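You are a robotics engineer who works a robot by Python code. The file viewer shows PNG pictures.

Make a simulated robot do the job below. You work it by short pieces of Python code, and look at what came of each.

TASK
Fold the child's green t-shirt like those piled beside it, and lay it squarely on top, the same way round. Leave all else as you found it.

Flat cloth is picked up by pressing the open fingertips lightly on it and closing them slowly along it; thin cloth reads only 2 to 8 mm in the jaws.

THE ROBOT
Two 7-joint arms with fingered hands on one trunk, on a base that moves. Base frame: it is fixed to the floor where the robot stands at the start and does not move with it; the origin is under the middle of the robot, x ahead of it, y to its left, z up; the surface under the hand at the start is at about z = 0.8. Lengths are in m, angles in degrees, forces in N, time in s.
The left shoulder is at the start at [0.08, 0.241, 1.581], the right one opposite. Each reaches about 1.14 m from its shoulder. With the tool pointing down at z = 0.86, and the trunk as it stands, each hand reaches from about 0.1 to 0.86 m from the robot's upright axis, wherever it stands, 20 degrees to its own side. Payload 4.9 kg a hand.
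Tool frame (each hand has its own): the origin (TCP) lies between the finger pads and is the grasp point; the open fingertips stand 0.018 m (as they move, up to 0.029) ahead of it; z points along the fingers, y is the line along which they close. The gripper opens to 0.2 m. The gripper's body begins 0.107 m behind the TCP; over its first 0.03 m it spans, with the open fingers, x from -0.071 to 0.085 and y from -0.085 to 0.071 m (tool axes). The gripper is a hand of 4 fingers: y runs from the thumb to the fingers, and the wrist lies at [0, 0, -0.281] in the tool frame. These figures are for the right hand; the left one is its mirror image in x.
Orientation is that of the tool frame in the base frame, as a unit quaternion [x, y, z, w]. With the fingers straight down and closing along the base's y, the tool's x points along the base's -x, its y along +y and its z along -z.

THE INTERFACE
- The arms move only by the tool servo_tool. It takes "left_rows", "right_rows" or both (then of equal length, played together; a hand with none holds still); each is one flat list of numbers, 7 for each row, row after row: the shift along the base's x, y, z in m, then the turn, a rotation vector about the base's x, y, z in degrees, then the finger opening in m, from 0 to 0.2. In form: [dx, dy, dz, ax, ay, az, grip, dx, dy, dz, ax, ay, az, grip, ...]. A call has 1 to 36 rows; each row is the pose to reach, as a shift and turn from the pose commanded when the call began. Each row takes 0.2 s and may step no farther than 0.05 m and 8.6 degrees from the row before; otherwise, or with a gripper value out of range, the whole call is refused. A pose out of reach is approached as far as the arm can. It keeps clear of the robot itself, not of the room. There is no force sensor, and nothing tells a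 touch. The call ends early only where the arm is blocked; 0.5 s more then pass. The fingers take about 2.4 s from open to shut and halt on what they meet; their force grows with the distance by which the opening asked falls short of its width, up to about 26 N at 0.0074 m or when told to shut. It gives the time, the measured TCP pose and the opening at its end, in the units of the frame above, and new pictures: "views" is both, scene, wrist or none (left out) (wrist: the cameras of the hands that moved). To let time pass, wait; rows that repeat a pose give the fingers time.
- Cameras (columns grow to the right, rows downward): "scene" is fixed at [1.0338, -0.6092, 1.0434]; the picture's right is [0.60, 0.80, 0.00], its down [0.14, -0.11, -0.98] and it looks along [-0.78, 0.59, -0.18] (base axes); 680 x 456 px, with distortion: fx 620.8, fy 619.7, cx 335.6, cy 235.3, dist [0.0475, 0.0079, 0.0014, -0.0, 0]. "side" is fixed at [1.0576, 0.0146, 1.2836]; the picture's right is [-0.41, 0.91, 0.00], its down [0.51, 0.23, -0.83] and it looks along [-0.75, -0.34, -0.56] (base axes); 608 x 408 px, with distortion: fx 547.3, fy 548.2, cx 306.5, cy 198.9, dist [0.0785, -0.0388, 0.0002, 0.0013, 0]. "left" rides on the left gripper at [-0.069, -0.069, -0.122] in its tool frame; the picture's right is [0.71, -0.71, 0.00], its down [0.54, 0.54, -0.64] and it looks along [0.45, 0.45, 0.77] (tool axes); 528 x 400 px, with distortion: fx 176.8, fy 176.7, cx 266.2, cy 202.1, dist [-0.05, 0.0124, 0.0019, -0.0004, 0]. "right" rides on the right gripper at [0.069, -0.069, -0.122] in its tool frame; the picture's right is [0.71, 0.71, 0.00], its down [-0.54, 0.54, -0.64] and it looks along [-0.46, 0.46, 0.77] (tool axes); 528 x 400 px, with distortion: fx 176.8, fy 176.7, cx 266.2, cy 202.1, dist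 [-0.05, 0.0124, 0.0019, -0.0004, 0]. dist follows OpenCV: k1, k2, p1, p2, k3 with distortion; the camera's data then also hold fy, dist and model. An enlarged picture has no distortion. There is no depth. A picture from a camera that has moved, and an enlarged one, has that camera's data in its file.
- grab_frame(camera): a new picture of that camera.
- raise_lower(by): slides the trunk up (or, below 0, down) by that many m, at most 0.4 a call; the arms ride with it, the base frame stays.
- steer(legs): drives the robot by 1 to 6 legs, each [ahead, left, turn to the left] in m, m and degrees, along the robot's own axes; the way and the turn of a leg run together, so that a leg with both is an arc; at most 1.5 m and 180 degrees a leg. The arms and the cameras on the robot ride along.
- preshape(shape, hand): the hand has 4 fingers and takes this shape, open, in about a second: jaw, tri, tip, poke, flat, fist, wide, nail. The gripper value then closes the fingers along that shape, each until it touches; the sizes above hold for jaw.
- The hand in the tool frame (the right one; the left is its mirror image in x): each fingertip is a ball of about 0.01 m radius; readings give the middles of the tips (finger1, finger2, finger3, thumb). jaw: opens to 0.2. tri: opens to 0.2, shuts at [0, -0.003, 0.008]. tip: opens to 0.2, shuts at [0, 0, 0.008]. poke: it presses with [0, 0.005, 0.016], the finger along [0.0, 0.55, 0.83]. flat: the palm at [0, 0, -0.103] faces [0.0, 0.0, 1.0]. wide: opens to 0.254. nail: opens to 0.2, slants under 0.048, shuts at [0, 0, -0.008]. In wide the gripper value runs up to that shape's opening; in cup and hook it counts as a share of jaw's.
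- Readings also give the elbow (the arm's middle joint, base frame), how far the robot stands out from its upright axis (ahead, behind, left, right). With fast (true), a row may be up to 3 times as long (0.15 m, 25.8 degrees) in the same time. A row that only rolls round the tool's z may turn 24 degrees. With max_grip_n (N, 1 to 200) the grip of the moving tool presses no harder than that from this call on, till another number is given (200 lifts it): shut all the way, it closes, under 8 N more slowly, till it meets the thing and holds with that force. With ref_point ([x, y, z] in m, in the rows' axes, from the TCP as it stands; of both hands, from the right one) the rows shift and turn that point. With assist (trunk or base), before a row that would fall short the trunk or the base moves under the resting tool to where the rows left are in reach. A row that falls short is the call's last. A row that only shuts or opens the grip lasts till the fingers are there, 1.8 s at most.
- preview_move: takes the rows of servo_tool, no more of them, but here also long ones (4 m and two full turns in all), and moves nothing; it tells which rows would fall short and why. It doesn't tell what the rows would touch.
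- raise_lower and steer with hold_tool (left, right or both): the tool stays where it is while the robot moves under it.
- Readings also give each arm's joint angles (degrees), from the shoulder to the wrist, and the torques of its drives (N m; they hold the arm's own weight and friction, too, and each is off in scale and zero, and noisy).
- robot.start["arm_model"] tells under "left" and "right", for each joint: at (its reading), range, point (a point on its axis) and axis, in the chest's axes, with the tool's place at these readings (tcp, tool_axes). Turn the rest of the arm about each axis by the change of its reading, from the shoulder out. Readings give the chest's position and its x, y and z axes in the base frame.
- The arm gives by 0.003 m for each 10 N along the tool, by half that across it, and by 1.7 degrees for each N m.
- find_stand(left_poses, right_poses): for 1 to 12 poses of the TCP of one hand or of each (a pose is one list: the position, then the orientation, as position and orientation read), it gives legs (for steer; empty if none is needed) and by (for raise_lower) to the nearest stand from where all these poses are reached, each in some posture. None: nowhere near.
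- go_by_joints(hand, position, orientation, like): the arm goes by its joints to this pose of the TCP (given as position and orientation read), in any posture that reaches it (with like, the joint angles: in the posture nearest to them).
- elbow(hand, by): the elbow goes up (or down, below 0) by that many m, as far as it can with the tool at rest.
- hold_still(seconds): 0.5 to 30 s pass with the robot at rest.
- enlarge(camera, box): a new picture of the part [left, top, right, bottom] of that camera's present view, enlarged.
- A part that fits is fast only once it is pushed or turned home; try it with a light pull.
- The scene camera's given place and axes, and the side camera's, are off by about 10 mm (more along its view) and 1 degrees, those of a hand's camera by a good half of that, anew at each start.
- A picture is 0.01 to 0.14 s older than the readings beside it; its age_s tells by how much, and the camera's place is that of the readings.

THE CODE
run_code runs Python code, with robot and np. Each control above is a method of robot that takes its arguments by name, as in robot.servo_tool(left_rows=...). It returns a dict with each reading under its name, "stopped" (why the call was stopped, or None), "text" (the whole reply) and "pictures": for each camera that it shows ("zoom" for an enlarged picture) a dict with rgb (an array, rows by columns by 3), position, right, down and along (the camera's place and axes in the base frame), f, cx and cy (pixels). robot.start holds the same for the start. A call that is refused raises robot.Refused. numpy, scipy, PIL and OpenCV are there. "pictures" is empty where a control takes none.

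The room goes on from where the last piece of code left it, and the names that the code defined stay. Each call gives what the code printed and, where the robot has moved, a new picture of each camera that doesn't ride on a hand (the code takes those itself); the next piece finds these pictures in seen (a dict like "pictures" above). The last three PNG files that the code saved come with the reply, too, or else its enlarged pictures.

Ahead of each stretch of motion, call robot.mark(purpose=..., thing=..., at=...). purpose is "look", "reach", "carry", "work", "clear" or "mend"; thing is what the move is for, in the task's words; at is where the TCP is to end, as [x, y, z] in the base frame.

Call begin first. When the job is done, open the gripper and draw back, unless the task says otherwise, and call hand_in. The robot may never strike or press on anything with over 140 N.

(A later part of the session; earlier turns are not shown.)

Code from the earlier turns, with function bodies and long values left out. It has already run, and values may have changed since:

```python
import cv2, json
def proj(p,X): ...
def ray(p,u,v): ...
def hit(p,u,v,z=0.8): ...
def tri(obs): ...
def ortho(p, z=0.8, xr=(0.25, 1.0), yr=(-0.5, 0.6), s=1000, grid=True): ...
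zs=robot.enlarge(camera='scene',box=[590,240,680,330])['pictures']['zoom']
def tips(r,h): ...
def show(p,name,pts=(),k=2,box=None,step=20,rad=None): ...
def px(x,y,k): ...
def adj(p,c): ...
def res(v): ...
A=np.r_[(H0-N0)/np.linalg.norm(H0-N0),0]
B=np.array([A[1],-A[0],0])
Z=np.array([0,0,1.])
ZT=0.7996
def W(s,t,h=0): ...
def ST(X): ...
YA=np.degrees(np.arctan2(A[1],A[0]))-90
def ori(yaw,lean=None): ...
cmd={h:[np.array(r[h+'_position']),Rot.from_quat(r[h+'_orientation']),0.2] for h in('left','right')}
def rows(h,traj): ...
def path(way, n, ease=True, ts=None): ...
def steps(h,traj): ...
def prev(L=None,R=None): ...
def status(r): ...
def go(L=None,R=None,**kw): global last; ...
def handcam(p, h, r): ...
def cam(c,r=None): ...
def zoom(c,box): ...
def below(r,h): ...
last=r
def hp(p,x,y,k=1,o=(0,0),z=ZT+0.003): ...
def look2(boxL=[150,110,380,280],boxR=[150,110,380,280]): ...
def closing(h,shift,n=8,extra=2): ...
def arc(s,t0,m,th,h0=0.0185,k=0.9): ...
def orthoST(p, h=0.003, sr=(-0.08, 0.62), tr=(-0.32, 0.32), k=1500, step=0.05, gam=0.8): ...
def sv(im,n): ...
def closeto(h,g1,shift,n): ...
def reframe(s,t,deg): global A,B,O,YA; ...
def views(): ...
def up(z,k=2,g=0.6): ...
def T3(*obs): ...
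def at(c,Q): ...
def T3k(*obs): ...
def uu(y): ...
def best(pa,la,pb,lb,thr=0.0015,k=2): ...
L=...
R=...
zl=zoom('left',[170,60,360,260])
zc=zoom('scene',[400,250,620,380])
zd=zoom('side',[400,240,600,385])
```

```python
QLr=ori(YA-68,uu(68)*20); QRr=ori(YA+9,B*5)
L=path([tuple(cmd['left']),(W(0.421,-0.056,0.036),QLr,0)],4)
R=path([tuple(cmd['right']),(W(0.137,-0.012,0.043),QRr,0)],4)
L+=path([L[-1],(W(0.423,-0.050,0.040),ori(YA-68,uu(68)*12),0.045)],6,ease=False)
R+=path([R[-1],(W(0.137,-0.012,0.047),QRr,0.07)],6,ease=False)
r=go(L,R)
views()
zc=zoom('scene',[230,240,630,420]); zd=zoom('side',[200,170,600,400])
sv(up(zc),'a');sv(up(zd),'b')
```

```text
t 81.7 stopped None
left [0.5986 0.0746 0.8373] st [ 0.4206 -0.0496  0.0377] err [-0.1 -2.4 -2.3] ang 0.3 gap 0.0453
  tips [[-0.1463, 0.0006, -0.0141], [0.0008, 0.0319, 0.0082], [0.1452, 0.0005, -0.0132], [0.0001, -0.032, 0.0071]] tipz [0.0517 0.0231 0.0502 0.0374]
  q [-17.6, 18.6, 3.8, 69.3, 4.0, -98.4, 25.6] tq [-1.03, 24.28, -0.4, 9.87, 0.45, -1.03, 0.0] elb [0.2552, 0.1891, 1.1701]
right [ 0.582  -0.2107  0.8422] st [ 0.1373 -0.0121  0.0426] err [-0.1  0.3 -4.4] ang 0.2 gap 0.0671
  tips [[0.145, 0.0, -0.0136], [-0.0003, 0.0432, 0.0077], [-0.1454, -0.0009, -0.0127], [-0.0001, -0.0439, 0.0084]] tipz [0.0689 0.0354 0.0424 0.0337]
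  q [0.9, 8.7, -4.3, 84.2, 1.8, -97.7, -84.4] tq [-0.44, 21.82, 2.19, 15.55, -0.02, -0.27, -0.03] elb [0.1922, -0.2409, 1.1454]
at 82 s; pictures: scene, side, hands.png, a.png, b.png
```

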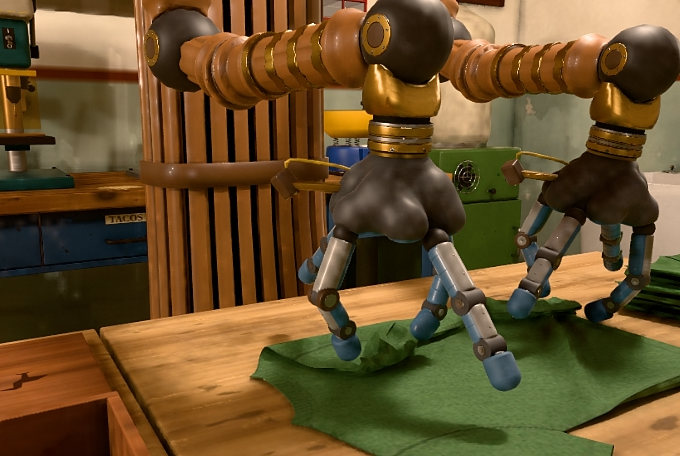

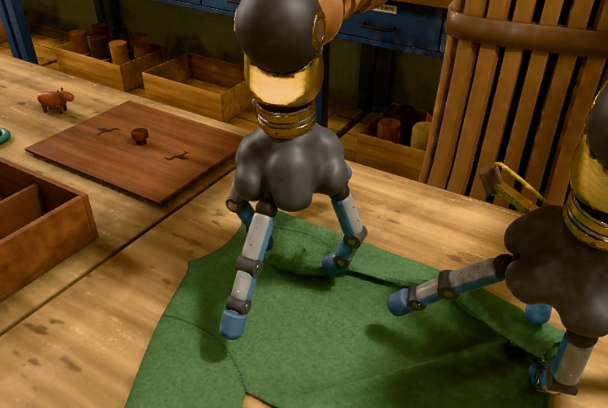

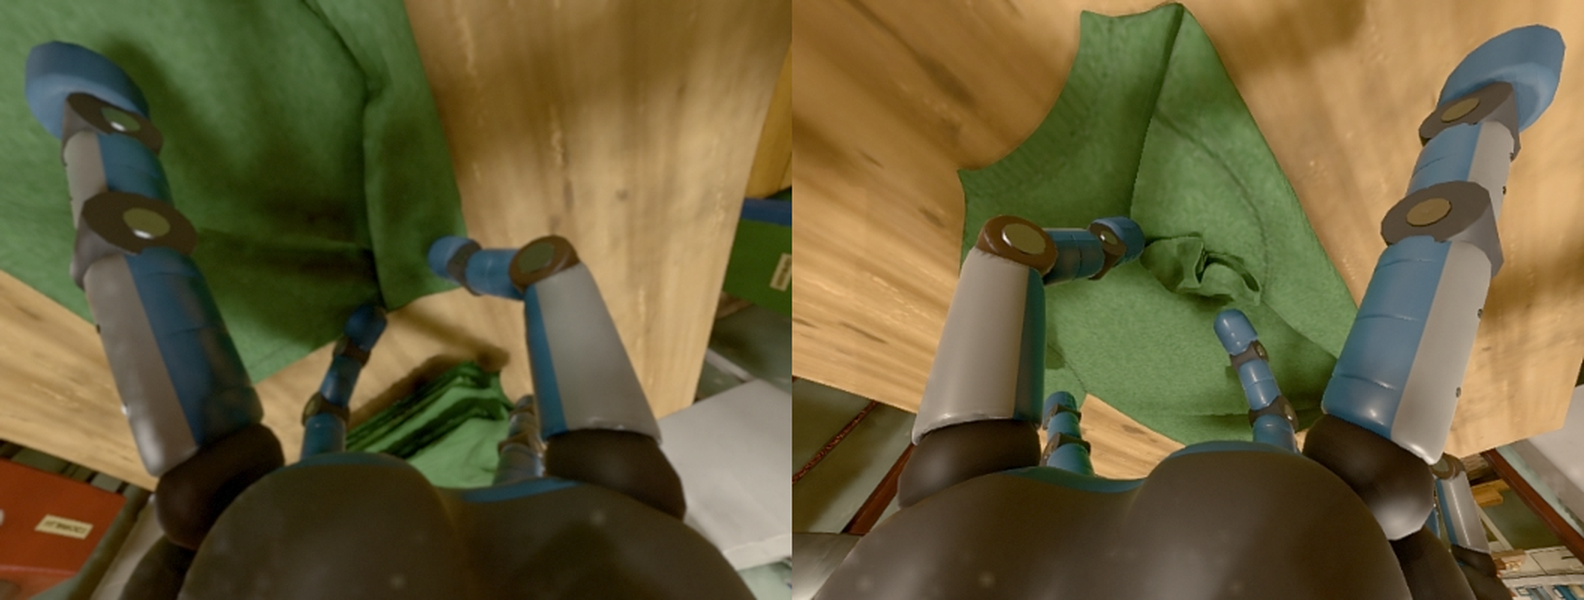

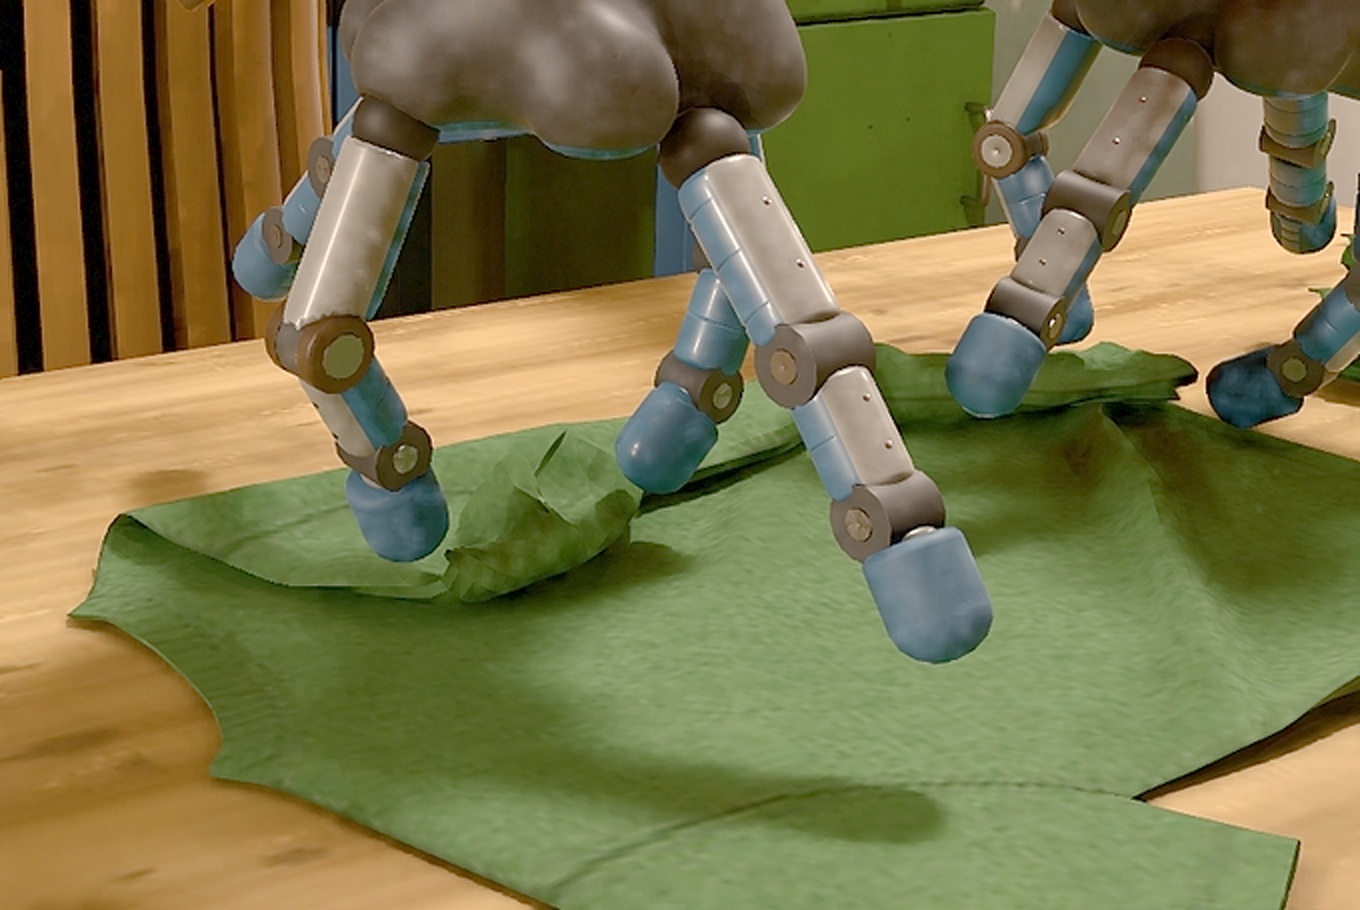

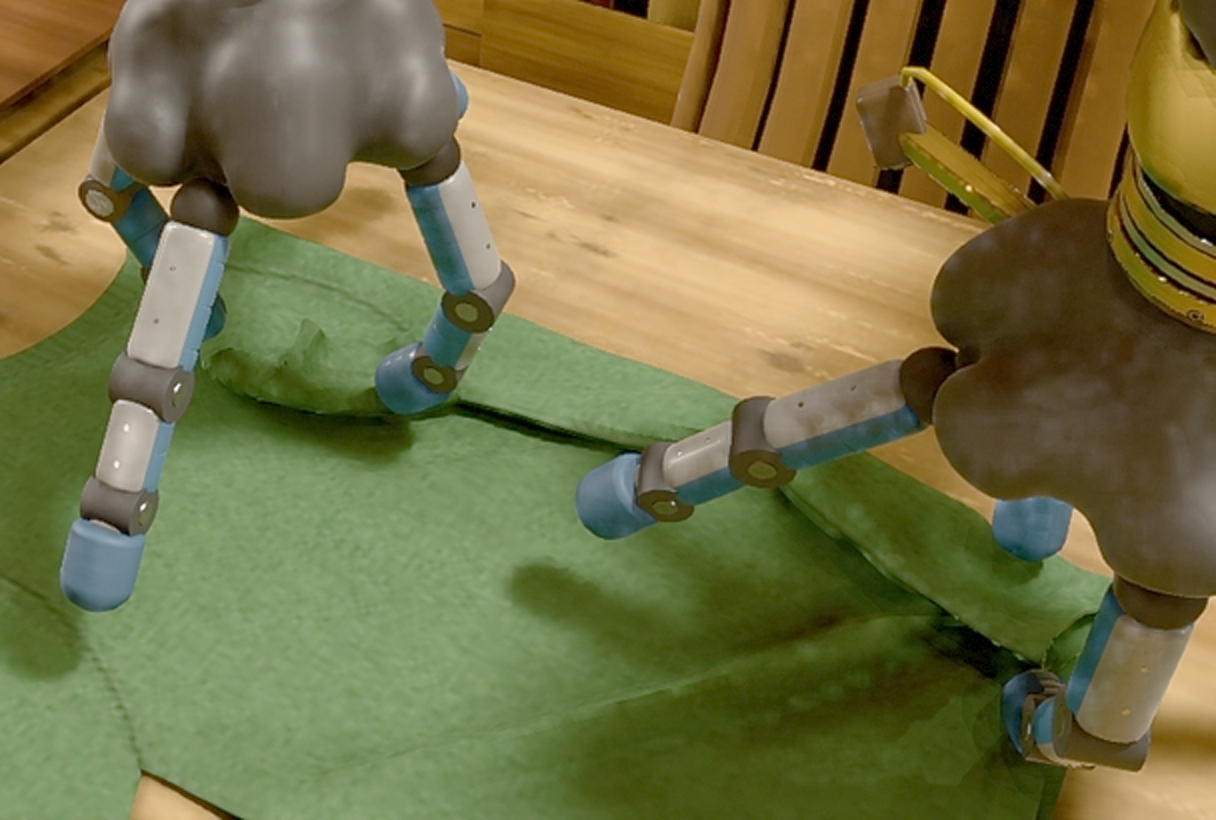

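```python
pr=cam('right');pl=cam('left')
sv(orthoST(pr,h=0.006,sr=(-0.05,0.5),tr=(-0.15,0.3),k=2000),'a')
sv(orthoST(pl,h=0.006,sr=(0.15,0.62),tr=(-0.15,0.25),k=2000),'b')
sv(orthoST(cam('scene'),h=0.004,sr=(0.0,0.55),tr=(-0.15,0.25),k=1800),'c')
print(T3k((zc,563,433,2),(zd,308,320,2)),T3k((zc,447,550,2),(zd,215,352,2)))
print([ST(t).round(3) for t in tips(last,'right')])
```

```text
(array([ 0.1438, -0.0112,  0.0516]), [0.0009, 0.0009]) (array([ 0.1024, -0.0029,  0.0236]), [0.0014, 0.0014])
[array([ 0.115, -0.154,  0.069]), array([ 0.18 , -0.019,  0.035]), array([0.159, 0.132, 0.042]), array([ 0.094, -0.006,  0.034])]
at 82 s; pictures: a.png, b.png, c.png
```

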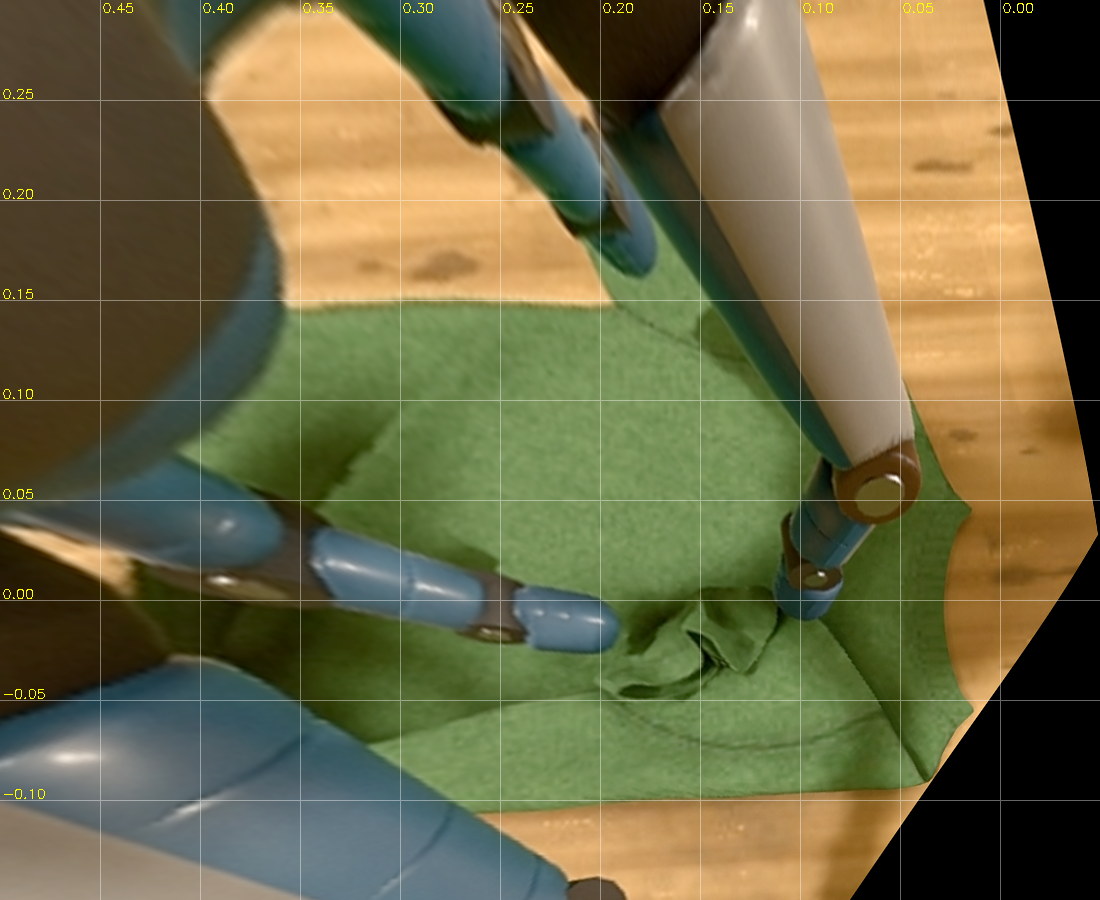

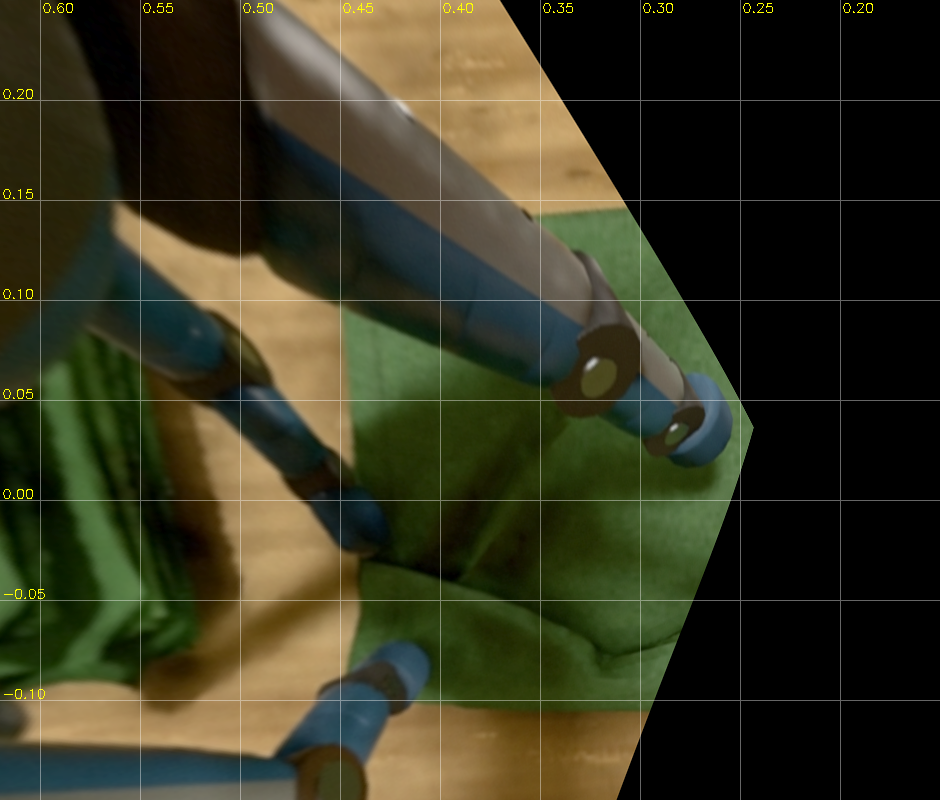

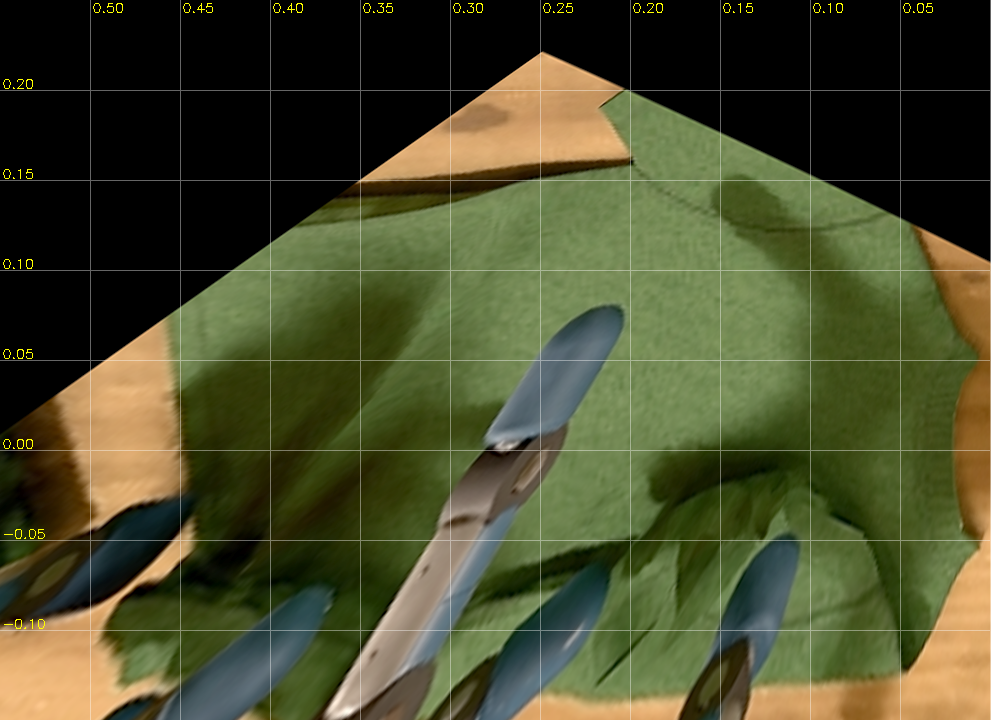

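```python
R=path([tuple(cmd['right']),(W(0.141,0.035,0.047),ori(YA+2,-B*3),0.07),(W(0.143,0.085,0.042),ori(YA,-B*8),0.07),(W(0.143,0.195,0.040),ori(YA,-B*8),0.07),(W(0.150,0.205,0.072),ori(YA+12,-B*6),0.07),(W(0.152,0.195,0.078),ori(YA+30,-B*3),0.07)],18,ts=[0,3,5.5,12,14.5,18])
L=path([tuple(cmd['left']),(W(0.410,-0.040,0.085),ori(YA-70,uu(70)*5),0.05),(W(0.390,0.04,0.095),ori(YA-88),0.056),(W(0.385,0.105,0.075),ori(YA-105),0.056)],18,ts=[0,4.5,11,18])
print(steps('left',L),steps('right',R)); prev(L,R)
```

```text
(np.float64(0.0195), np.float64(3.6)) (np.float64(0.0251), np.float64(5.5))
every row is in reach
left fingertips at the last pose, as now bent (base frame): [[0.68, -0.122, 0.887], [0.773, -0.005, 0.865], [0.808, 0.141, 0.885], [0.715, 0.023, 0.865]]
right fingertips at the last pose, as now bent (base frame): [[0.649, -0.283, 0.881], [0.774, -0.194, 0.865], [0.925, -0.187, 0.895], [0.803, -0.278, 0.868]]
at 82 s; pictures: scene, side
```

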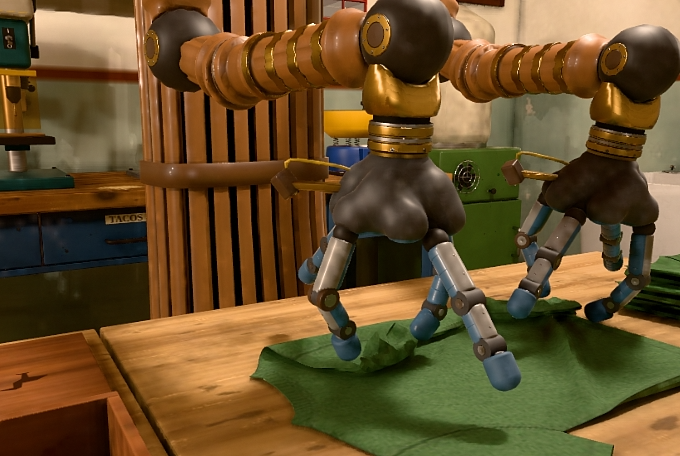

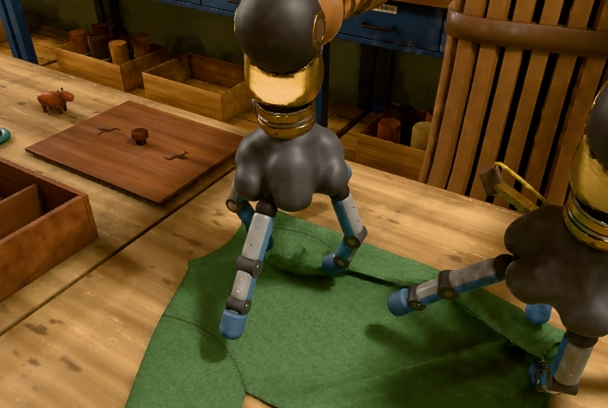

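```python
def handpts(h,p,Q,g,shape='tip',side=None):
    pts=[]
    rp=0.01+g/2; rs=rp if shape=='jaw' else (side or (0.146 if g>0.005 else 0.116))
    for d,rt in (((1,0),rs),((-1,0),rs),((0,1),rp),((0,-1),rp)):
        rk=np.interp(rt,[0.01,0.045,0.11,0.146],[0.056,0.073,0.098,0.105]); zt=np.interp(rt,[0.11,0.146],[0.008,-0.013])
        rd=np.interp(rt,[0.01,0.045,0.11,0.146],[0.034,0.062,0.11,0.133])
        ch=np.array([(0.05,-0.108),(rk,-0.05 if rt<0.12 else -0.062),(rd,zt-0.02),(rt,zt)])
        for i in range(3):
            for f in np.linspace(0,1,5):
                r_,z_=ch[i]*(1-f)+ch[i+1]*f; pts.append((d[0]*r_,d[1]*r_,z_,0.014))
    sx=-1 if h=='left' else 1
    pts+=[(0,0,-0.135,0.06),(0,0,-0.2,0.04),(0,0,-0.24,0.045),(0,0,-0.281,0.05),(sx*0.072,-0.072,-0.13,0.02)]+[(a*0.04,b*0.04,-0.13,0.03) for a,b in((1,0),(-1,0),(0,1),(0,-1))]
    pts=np.array(pts); return p+Q.apply(pts[:,:3]),pts[:,3]
PILE=np.array([[0.575,0.168],[0.795,0.178],[0.785,0.362],[0.565,0.345]],'f4')
def pile_d(X,r):
    d=np.array([-cv2.pointPolygonTest(PILE,(float(x[0]),float(x[1])),True) for x in X]); dz=X[:,2]-0.857
    return (np.where((d<0)&(dz<0),np.maximum(d,dz),np.hypot(np.maximum(d,0),np.maximum(dz,0)))-r).min()
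def clear(L,R,sl='tip',sr='tip'):
    n=len(L or R); L=L or [cmd['left']]*n; R=R or [cmd['right']]*n; o=[]
    for l,r_ in zip(L,R):
        a,ra=handpts('left',*l,sl);b,rb=handpts('right',*r_,sr)
        o.append(((np.linalg.norm(a[:,None]-b[None],axis=2)-ra[:,None]-rb[None]).min(),min(pile_d(a,ra),pile_d(b,rb)),(a[:,2]-ra).min()-ZT,(b[:,2]-rb).min()-ZT))
    o=(np.array(o)*1000).round().astype(int)
    for k,nm in enumerate(['hands','pile','lowL','lowR']): print(nm,o[:,k].tolist())
    return o
o=clear(L,R)
if o[:,0].min()>5 and o[:,1].min()>3:
    robot.mark(purpose='reach',thing='far sleeve and far hem corner of the green t-shirt, brushing the near cuff flat',at=R[-1][0].round(3).tolist())
    r=go(L,R)
    views()
    sv(orthoST(cam('right'),h=0.004,sr=(-0.05,0.5),tr=(-0.15,0.3),k=2000),'a')
    sv(orthoST(cam('left'),h=0.006,sr=(0.15,0.62),tr=(-0.15,0.25),k=2000),'b')
```

```text
hands [58, 50, 43, 41, 45, 56, 68, 80, 82, 80, 80, 82, 86, 94, 88, 81, 74, 69]
pile [-11, -1, 9, 19, 25, 29, 31, 33, 35, 36, 37, 36, 36, 35, 34, 34, 34, 35]
lowL [20, 30, 41, 51, 59, 63, 66, 69, 71, 72, 73, 72, 69, 66, 63, 59, 56, 53]
lowR [25, 25, 25, 25, 23, 20, 20, 19, 19, 18, 18, 23, 42, 50, 52, 54, 55, 55]
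at 82 s; pictures: none, as the robot has not moved
```

```python
print([ST(t).round(3) for t in tips(last,'left')],tips(last,'left').round(3))
za_=zoom('left',[250,210,400,320]); zb_=zoom('scene',[590,240,680,330])
sv(up(za_),'a'); sv(np.hstack([up(zb_,1),up(zs,1)]),'b')
```

```text
[array([0.287, 0.009, 0.052]), array([ 0.432, -0.023,  0.023]), array([ 0.556, -0.102,  0.05 ]), array([ 0.408, -0.08 ,  0.037])] [[ 0.631 -0.068  0.851]
 [ 0.627  0.081  0.823]
 [ 0.573  0.218  0.85 ]
 [ 0.566  0.068  0.837]]
at 82 s; pictures: a.png, b.png
```

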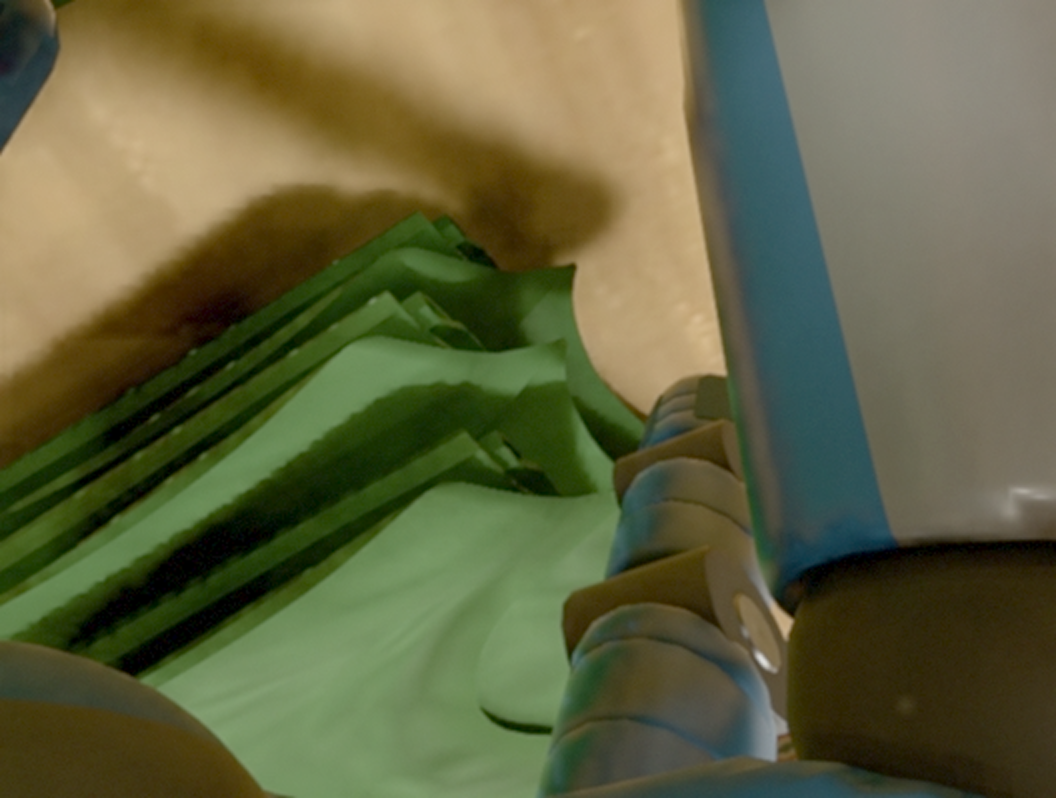

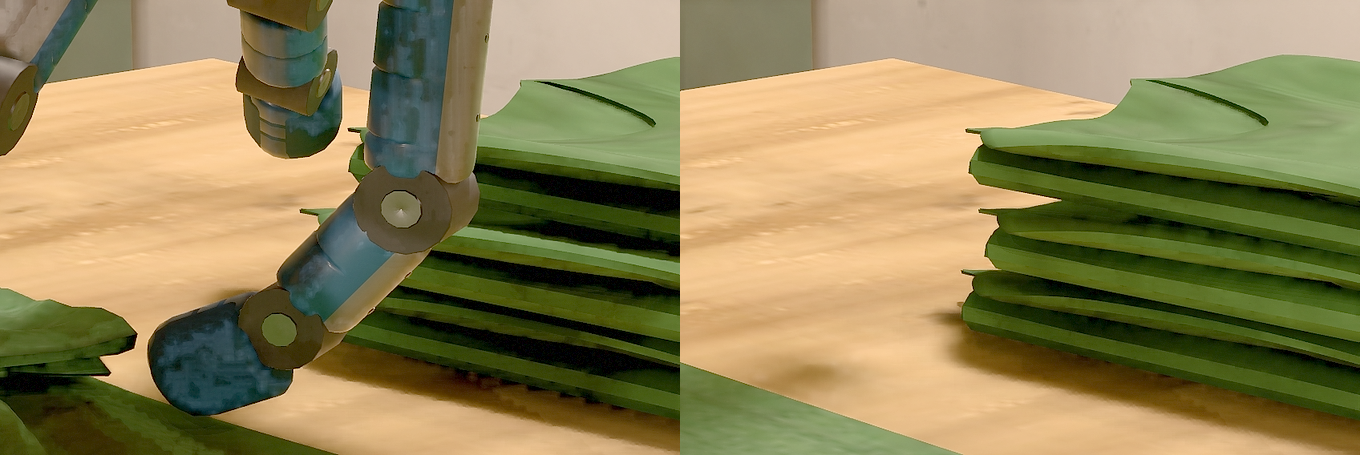

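```python
L=path([tuple(cmd['left']),(W(0.413,-0.056,0.065),ori(YA-67,uu(67)*9),0.047),(W(0.405,-0.040,0.092),ori(YA-70,uu(70)*5),0.05),(W(0.390,0.04,0.098),ori(YA-88),0.056),(W(0.385,0.105,0.075),ori(YA-105),0.056)],18,ts=[0,2,5,11,18])
o=clear(L,R)
robot.mark(purpose='reach',thing='far sleeve and far hem corner of the green t-shirt, brushing the near cuff flat',at=R[-1][0].round(3).tolist())
r=go(L,R)
views()
sv(orthoST(cam('right'),h=0.004,sr=(-0.05,0.5),tr=(-0.15,0.3),k=2000),'a')
sv(orthoST(cam('left'),h=0.006,sr=(0.15,0.62),tr=(-0.15,0.25),k=2000),'b')
```

```text
hands [56, 48, 41, 39, 44, 55, 67, 79, 81, 80, 80, 82, 86, 94, 88, 80, 74, 69]
pile [-9, 1, 10, 20, 30, 34, 36, 37, 38, 39, 40, 39, 38, 37, 35, 35, 34, 35]
lowL [20, 29, 40, 51, 62, 68, 70, 72, 74, 75, 76, 74, 72, 68, 64, 60, 56, 53]
lowR [25, 25, 25, 25, 23, 20, 20, 19, 19, 18, 18, 23, 42, 50, 52, 54, 55, 55]
t 86.6 stopped None
left [0.7461 0.0091 0.8714] st [0.3841 0.1076 0.0718] err [ 2.3 -1.4 -3.2] ang 0.3 gap 0.0552
  tips [[-0.1463, 0.0006, -0.0141], [0.0005, 0.0364, 0.0081], [0.1452, 0.0005, -0.0132], [0.0006, -0.0378, 0.008]] tipz [0.0862 0.0636 0.0847 0.0639]
  q [-17.0, 35.7, -4.9, 48.2, 2.9, -83.8, -5.2] tq [-1.17, 32.98, 0.18, 10.0, 0.15, -0.69, -0.01] elb [0.358, 0.1517, 1.243]
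right [ 0.7884 -0.2339  0.8732] st [0.1534 0.195  0.0736] err [ 0.2  1.4 -4.4] ang 0.2 gap 0.0694
  tips [[0.145, 0.0, -0.0136], [0.0002, 0.0441, 0.0084], [-0.1454, -0.0009, -0.0127], [0.0002, -0.0453, 0.007]] tipz [0.0802 0.064  0.0933 0.0678]
  q [3.7, 33.1, -9.1, 53.1, 4.2, -82.5, -105.5] tq [-0.28, 34.47, 2.36, 15.73, -0.15, 0.18, -0.07] elb [0.3562, -0.2524, 1.2314]
at 87 s; pictures: scene, side, hands.png, a.png, b.png
```

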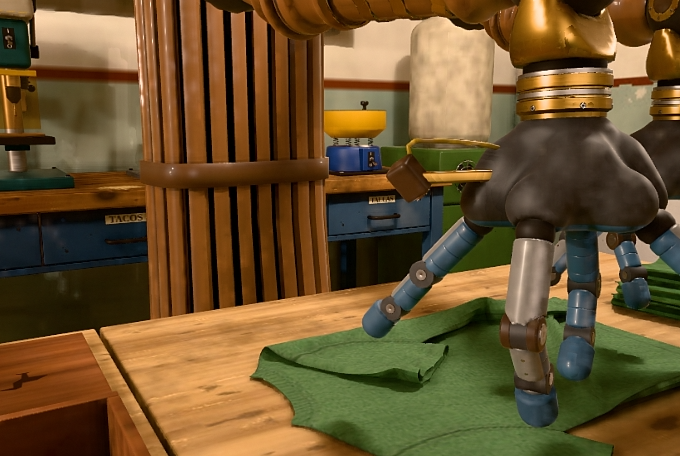

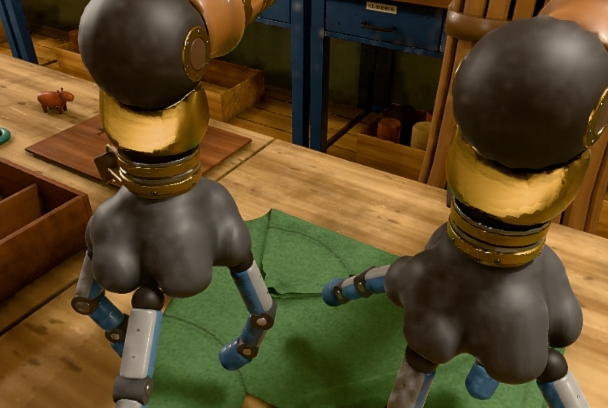

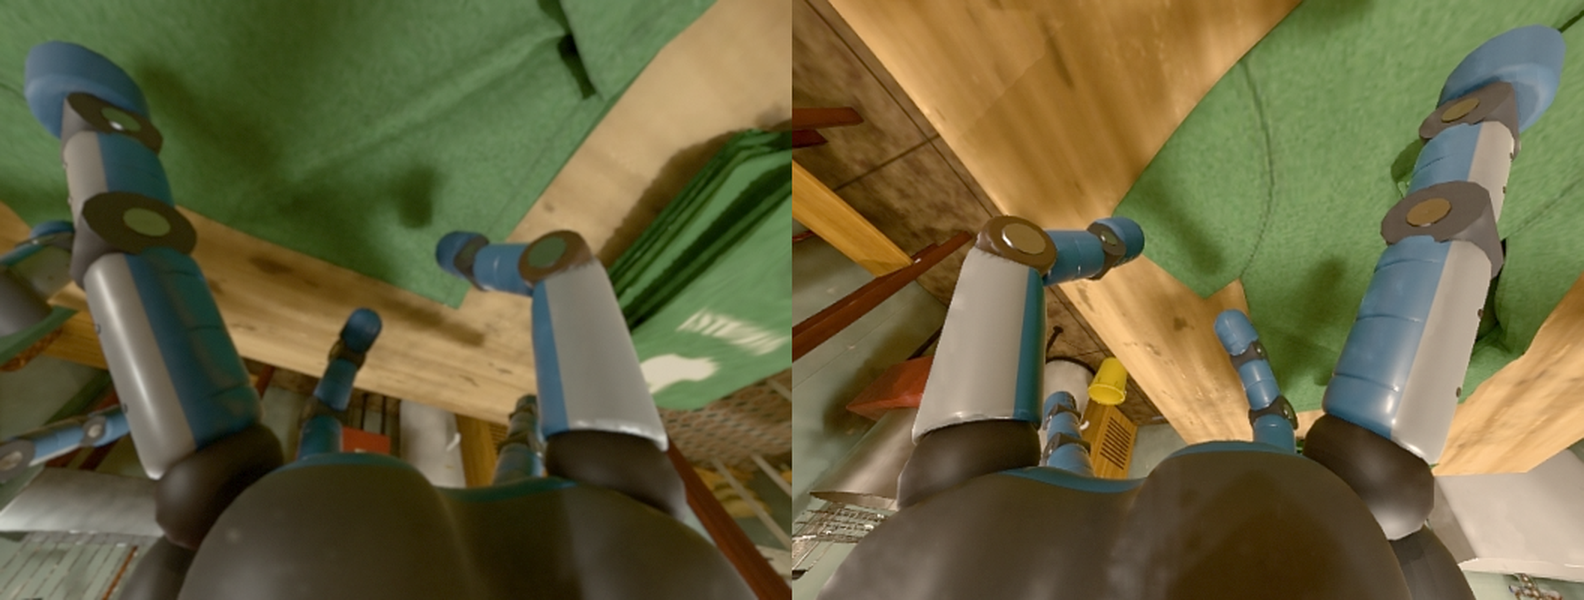

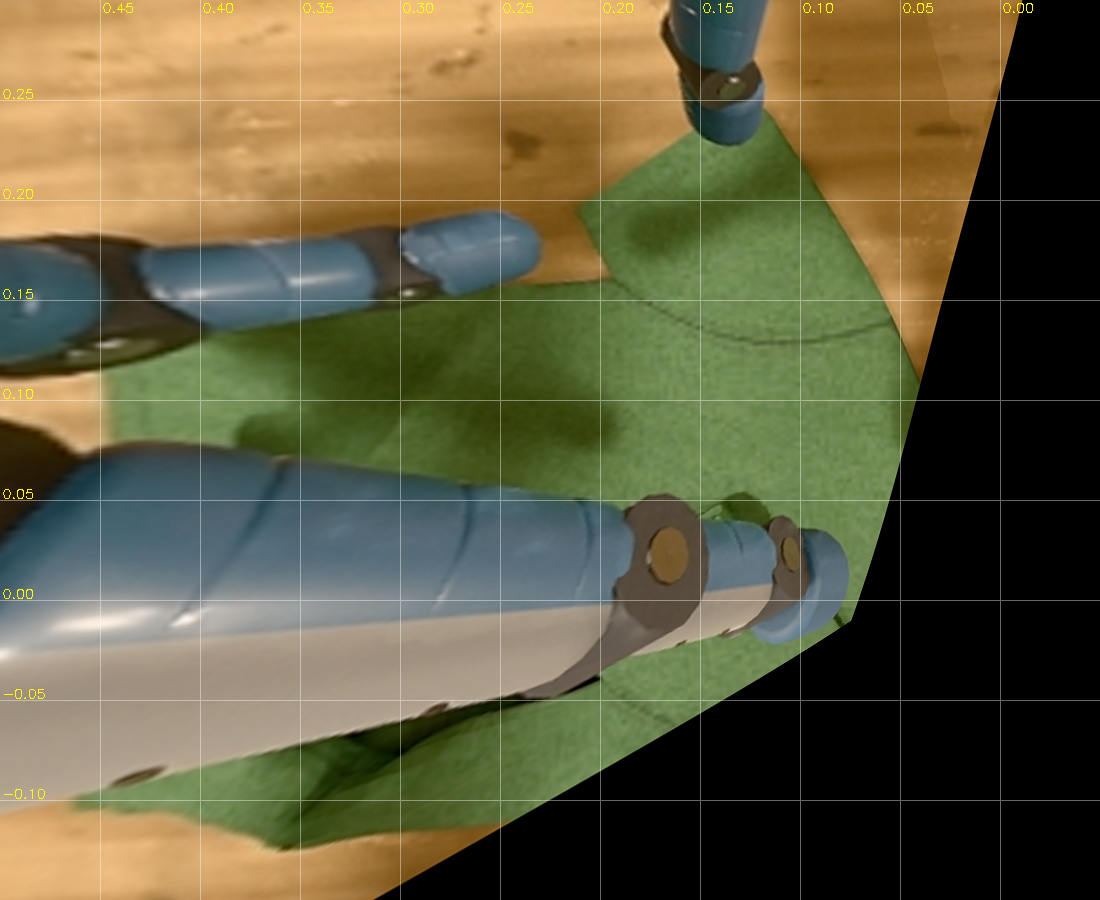

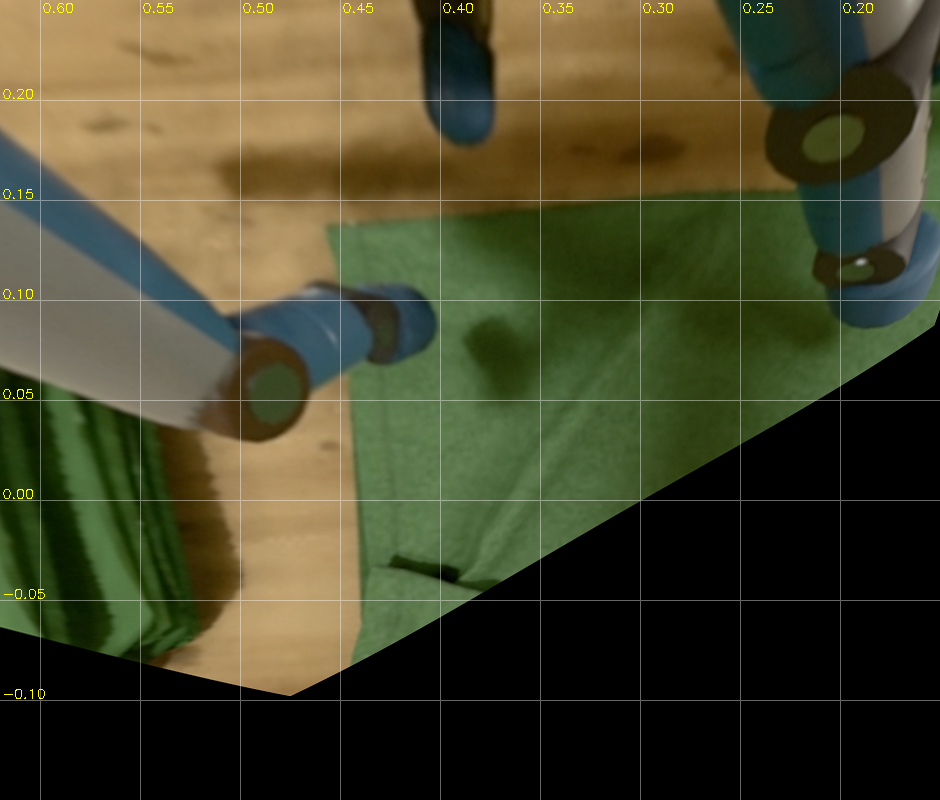

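```python
zc=zoom('scene',[560,350,680,440]); zl=zoom('left',[130,120,330,240]); zr=zoom('right',[280,170,420,300])
sv(up(zc),'a');sv(up(zl),'b');sv(up(zr),'c')
```

```text
at 87 s; pictures: a.png, b.png, c.png
```

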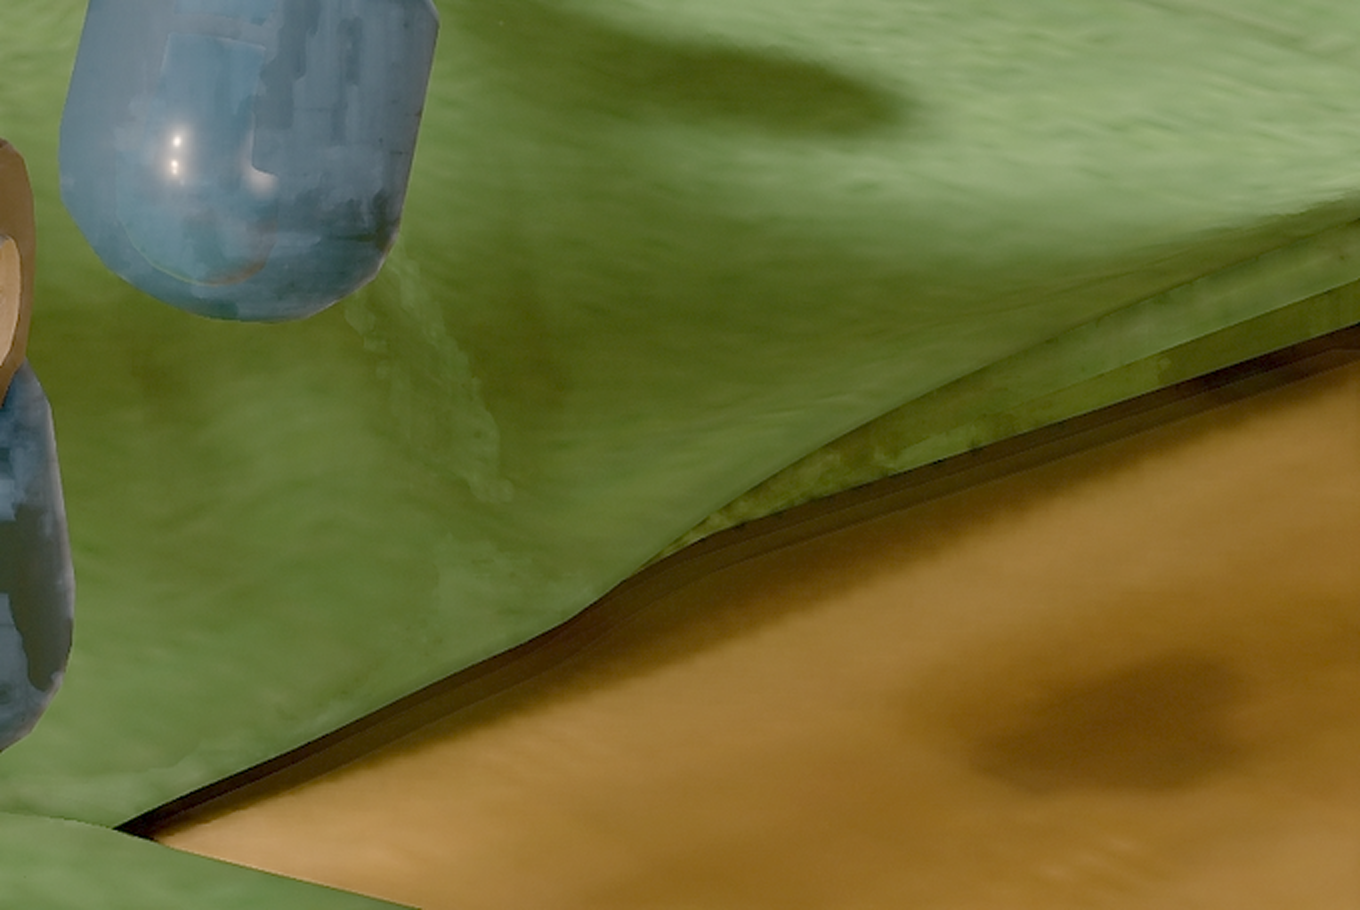

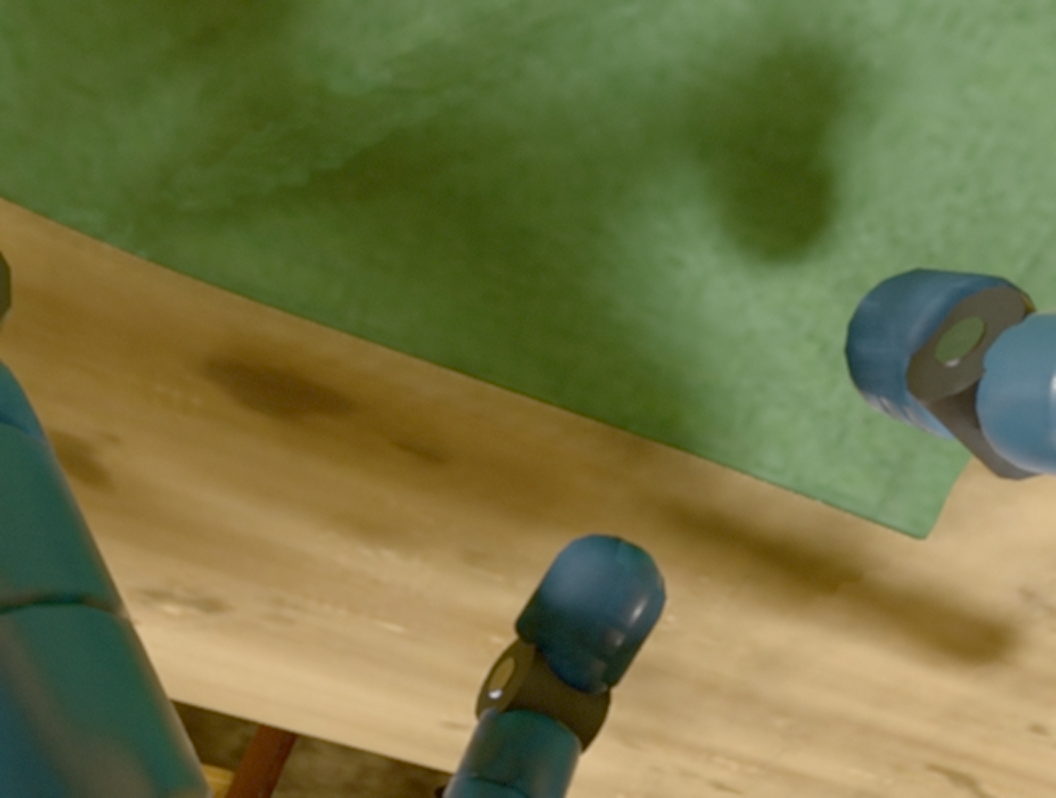

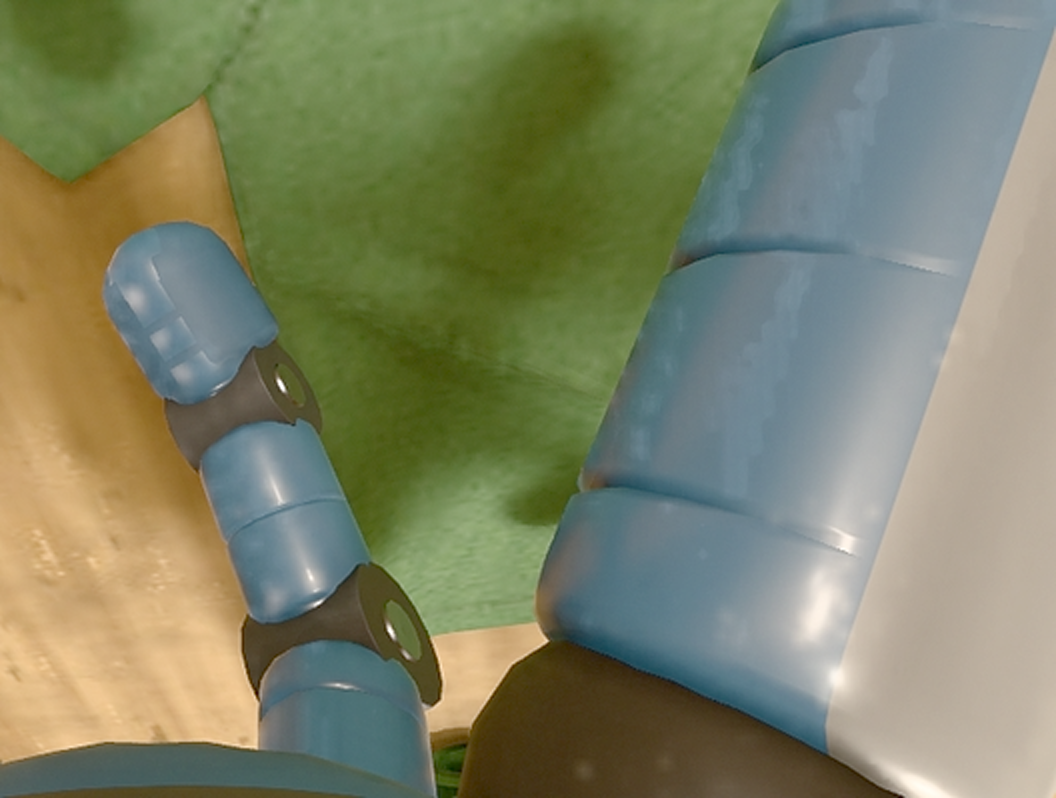

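```python
cf2=np.array([0.868,-0.497]); CF2=cf2[0]*A+cf2[1]*B; CI2=cf2[1]*A-cf2[0]*B
QR=ori(YA+29.8,-CI2*3); pR=W(0.159,0.2085,0.022)
cL=uu(110); QL=ori(YA-110,cL*2); pL=W(0.3817,0.1184,0.0185)
L=path([tuple(cmd['left']),(pL+0.018*Z,QL,0.06),(pL,QL,0.06)],7,ts=[0,4,7])
R=path([tuple(cmd['right']),(pR+0.018*Z,QR,0.07),(pR,QR,0.07)],7,ts=[0,4,7])
o=clear(L,R); prev(L,R)
```

```text
hands [70, 72, 75, 78, 78, 78, 78]
pile [34, 37, 42, 47, 47, 47, 47]
lowL [45, 34, 22, 12, 4, -2, -5]
lowR [47, 37, 27, 17, 9, 3, 0]
left hand would fall short: row 6, 7 (row 6: the arm is stretched; short by 0.007 m and 0.0 degrees; the last pose is in reach with the trunk moved by -0.15 m; with assist the robot looks for a place from which the rows are in reach)
right hand would fall short: row 4, 5, 6, 7 (row 4: the arm is stretched; short by 0.003 m and 0.0 degrees; the last pose is in reach with the trunk moved by -0.05 m; with assist the robot looks for a place from which the rows are in reach)
left fingertips at the last pose, as now bent (base frame): [[0.682, -0.122, 0.831], [0.788, -0.015, 0.807], [0.832, 0.129, 0.829], [0.724, 0.023, 0.81]]
right fingertips at the last pose, as now bent (base frame): [[0.665, -0.278, 0.839], [0.788, -0.19, 0.811], [0.941, -0.184, 0.824], [0.817, -0.274, 0.811]]
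at 87 s; pictures: scene, side
```

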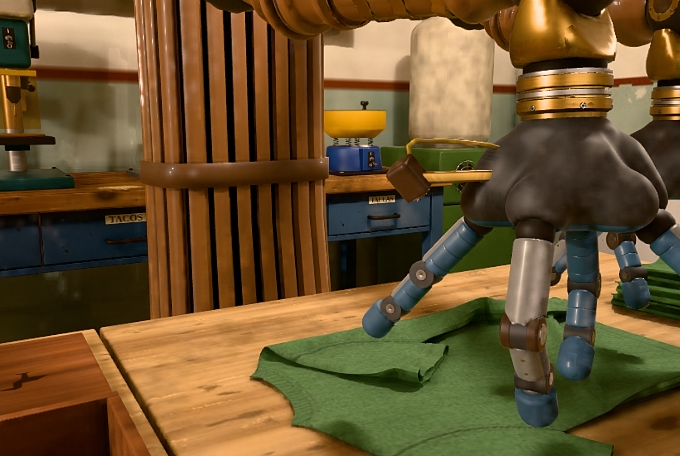

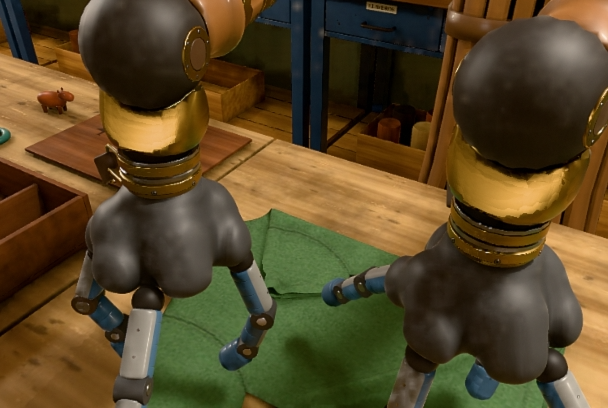

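```python
robot.mark(purpose='reach',thing='far sleeve and far hem corner of the green t-shirt',at=pR.round(3).tolist())
r=robot.raise_lower(by=-0.12,hold_tool='both'); last=r; status(r); print(r['chest position'],r['robot x, y, heading'])
```

```text
t 88.9 stopped None
left [0.7454 0.0099 0.872 ] st [0.3847 0.1067 0.0724] err [ 1.6 -0.6 -2.6] ang 0.1 gap 0.0552
  tips [[-0.1463, 0.0006, -0.0141], [0.0005, 0.0364, 0.0081], [0.1452, 0.0005, -0.0132], [0.0006, -0.0378, 0.008]] tipz [0.0867 0.0643 0.0854 0.0644]
  q [-17.5, 34.4, -3.0, 67.1, 1.7, -101.3, -5.5] tq [-1.56, 32.53, -0.05, 10.19, 0.14, -0.67, 0.02] elb [0.3541, 0.1524, 1.114]
right [ 0.7874 -0.2341  0.8732] st [0.153  0.194  0.0736] err [-0.8  1.2 -4.4] ang 0.2 gap 0.0694
  tips [[0.145, 0.0, -0.0136], [0.0002, 0.0441, 0.0084], [-0.1454, -0.0009, -0.0127], [0.0002, -0.0453, 0.007]] tipz [0.0802 0.064  0.0933 0.0678]
  q [5.1, 32.7, -9.8, 70.6, 4.5, -99.5, -105.0] tq [-0.85, 34.88, 2.7, 16.45, -0.02, 0.01, -0.05] elb [0.3559, -0.2573, 1.1056]
[0.0075, -0.0007, 1.4619] [-0.001, 0.0018, -0.0]
at 89 s; pictures: scene, side
```

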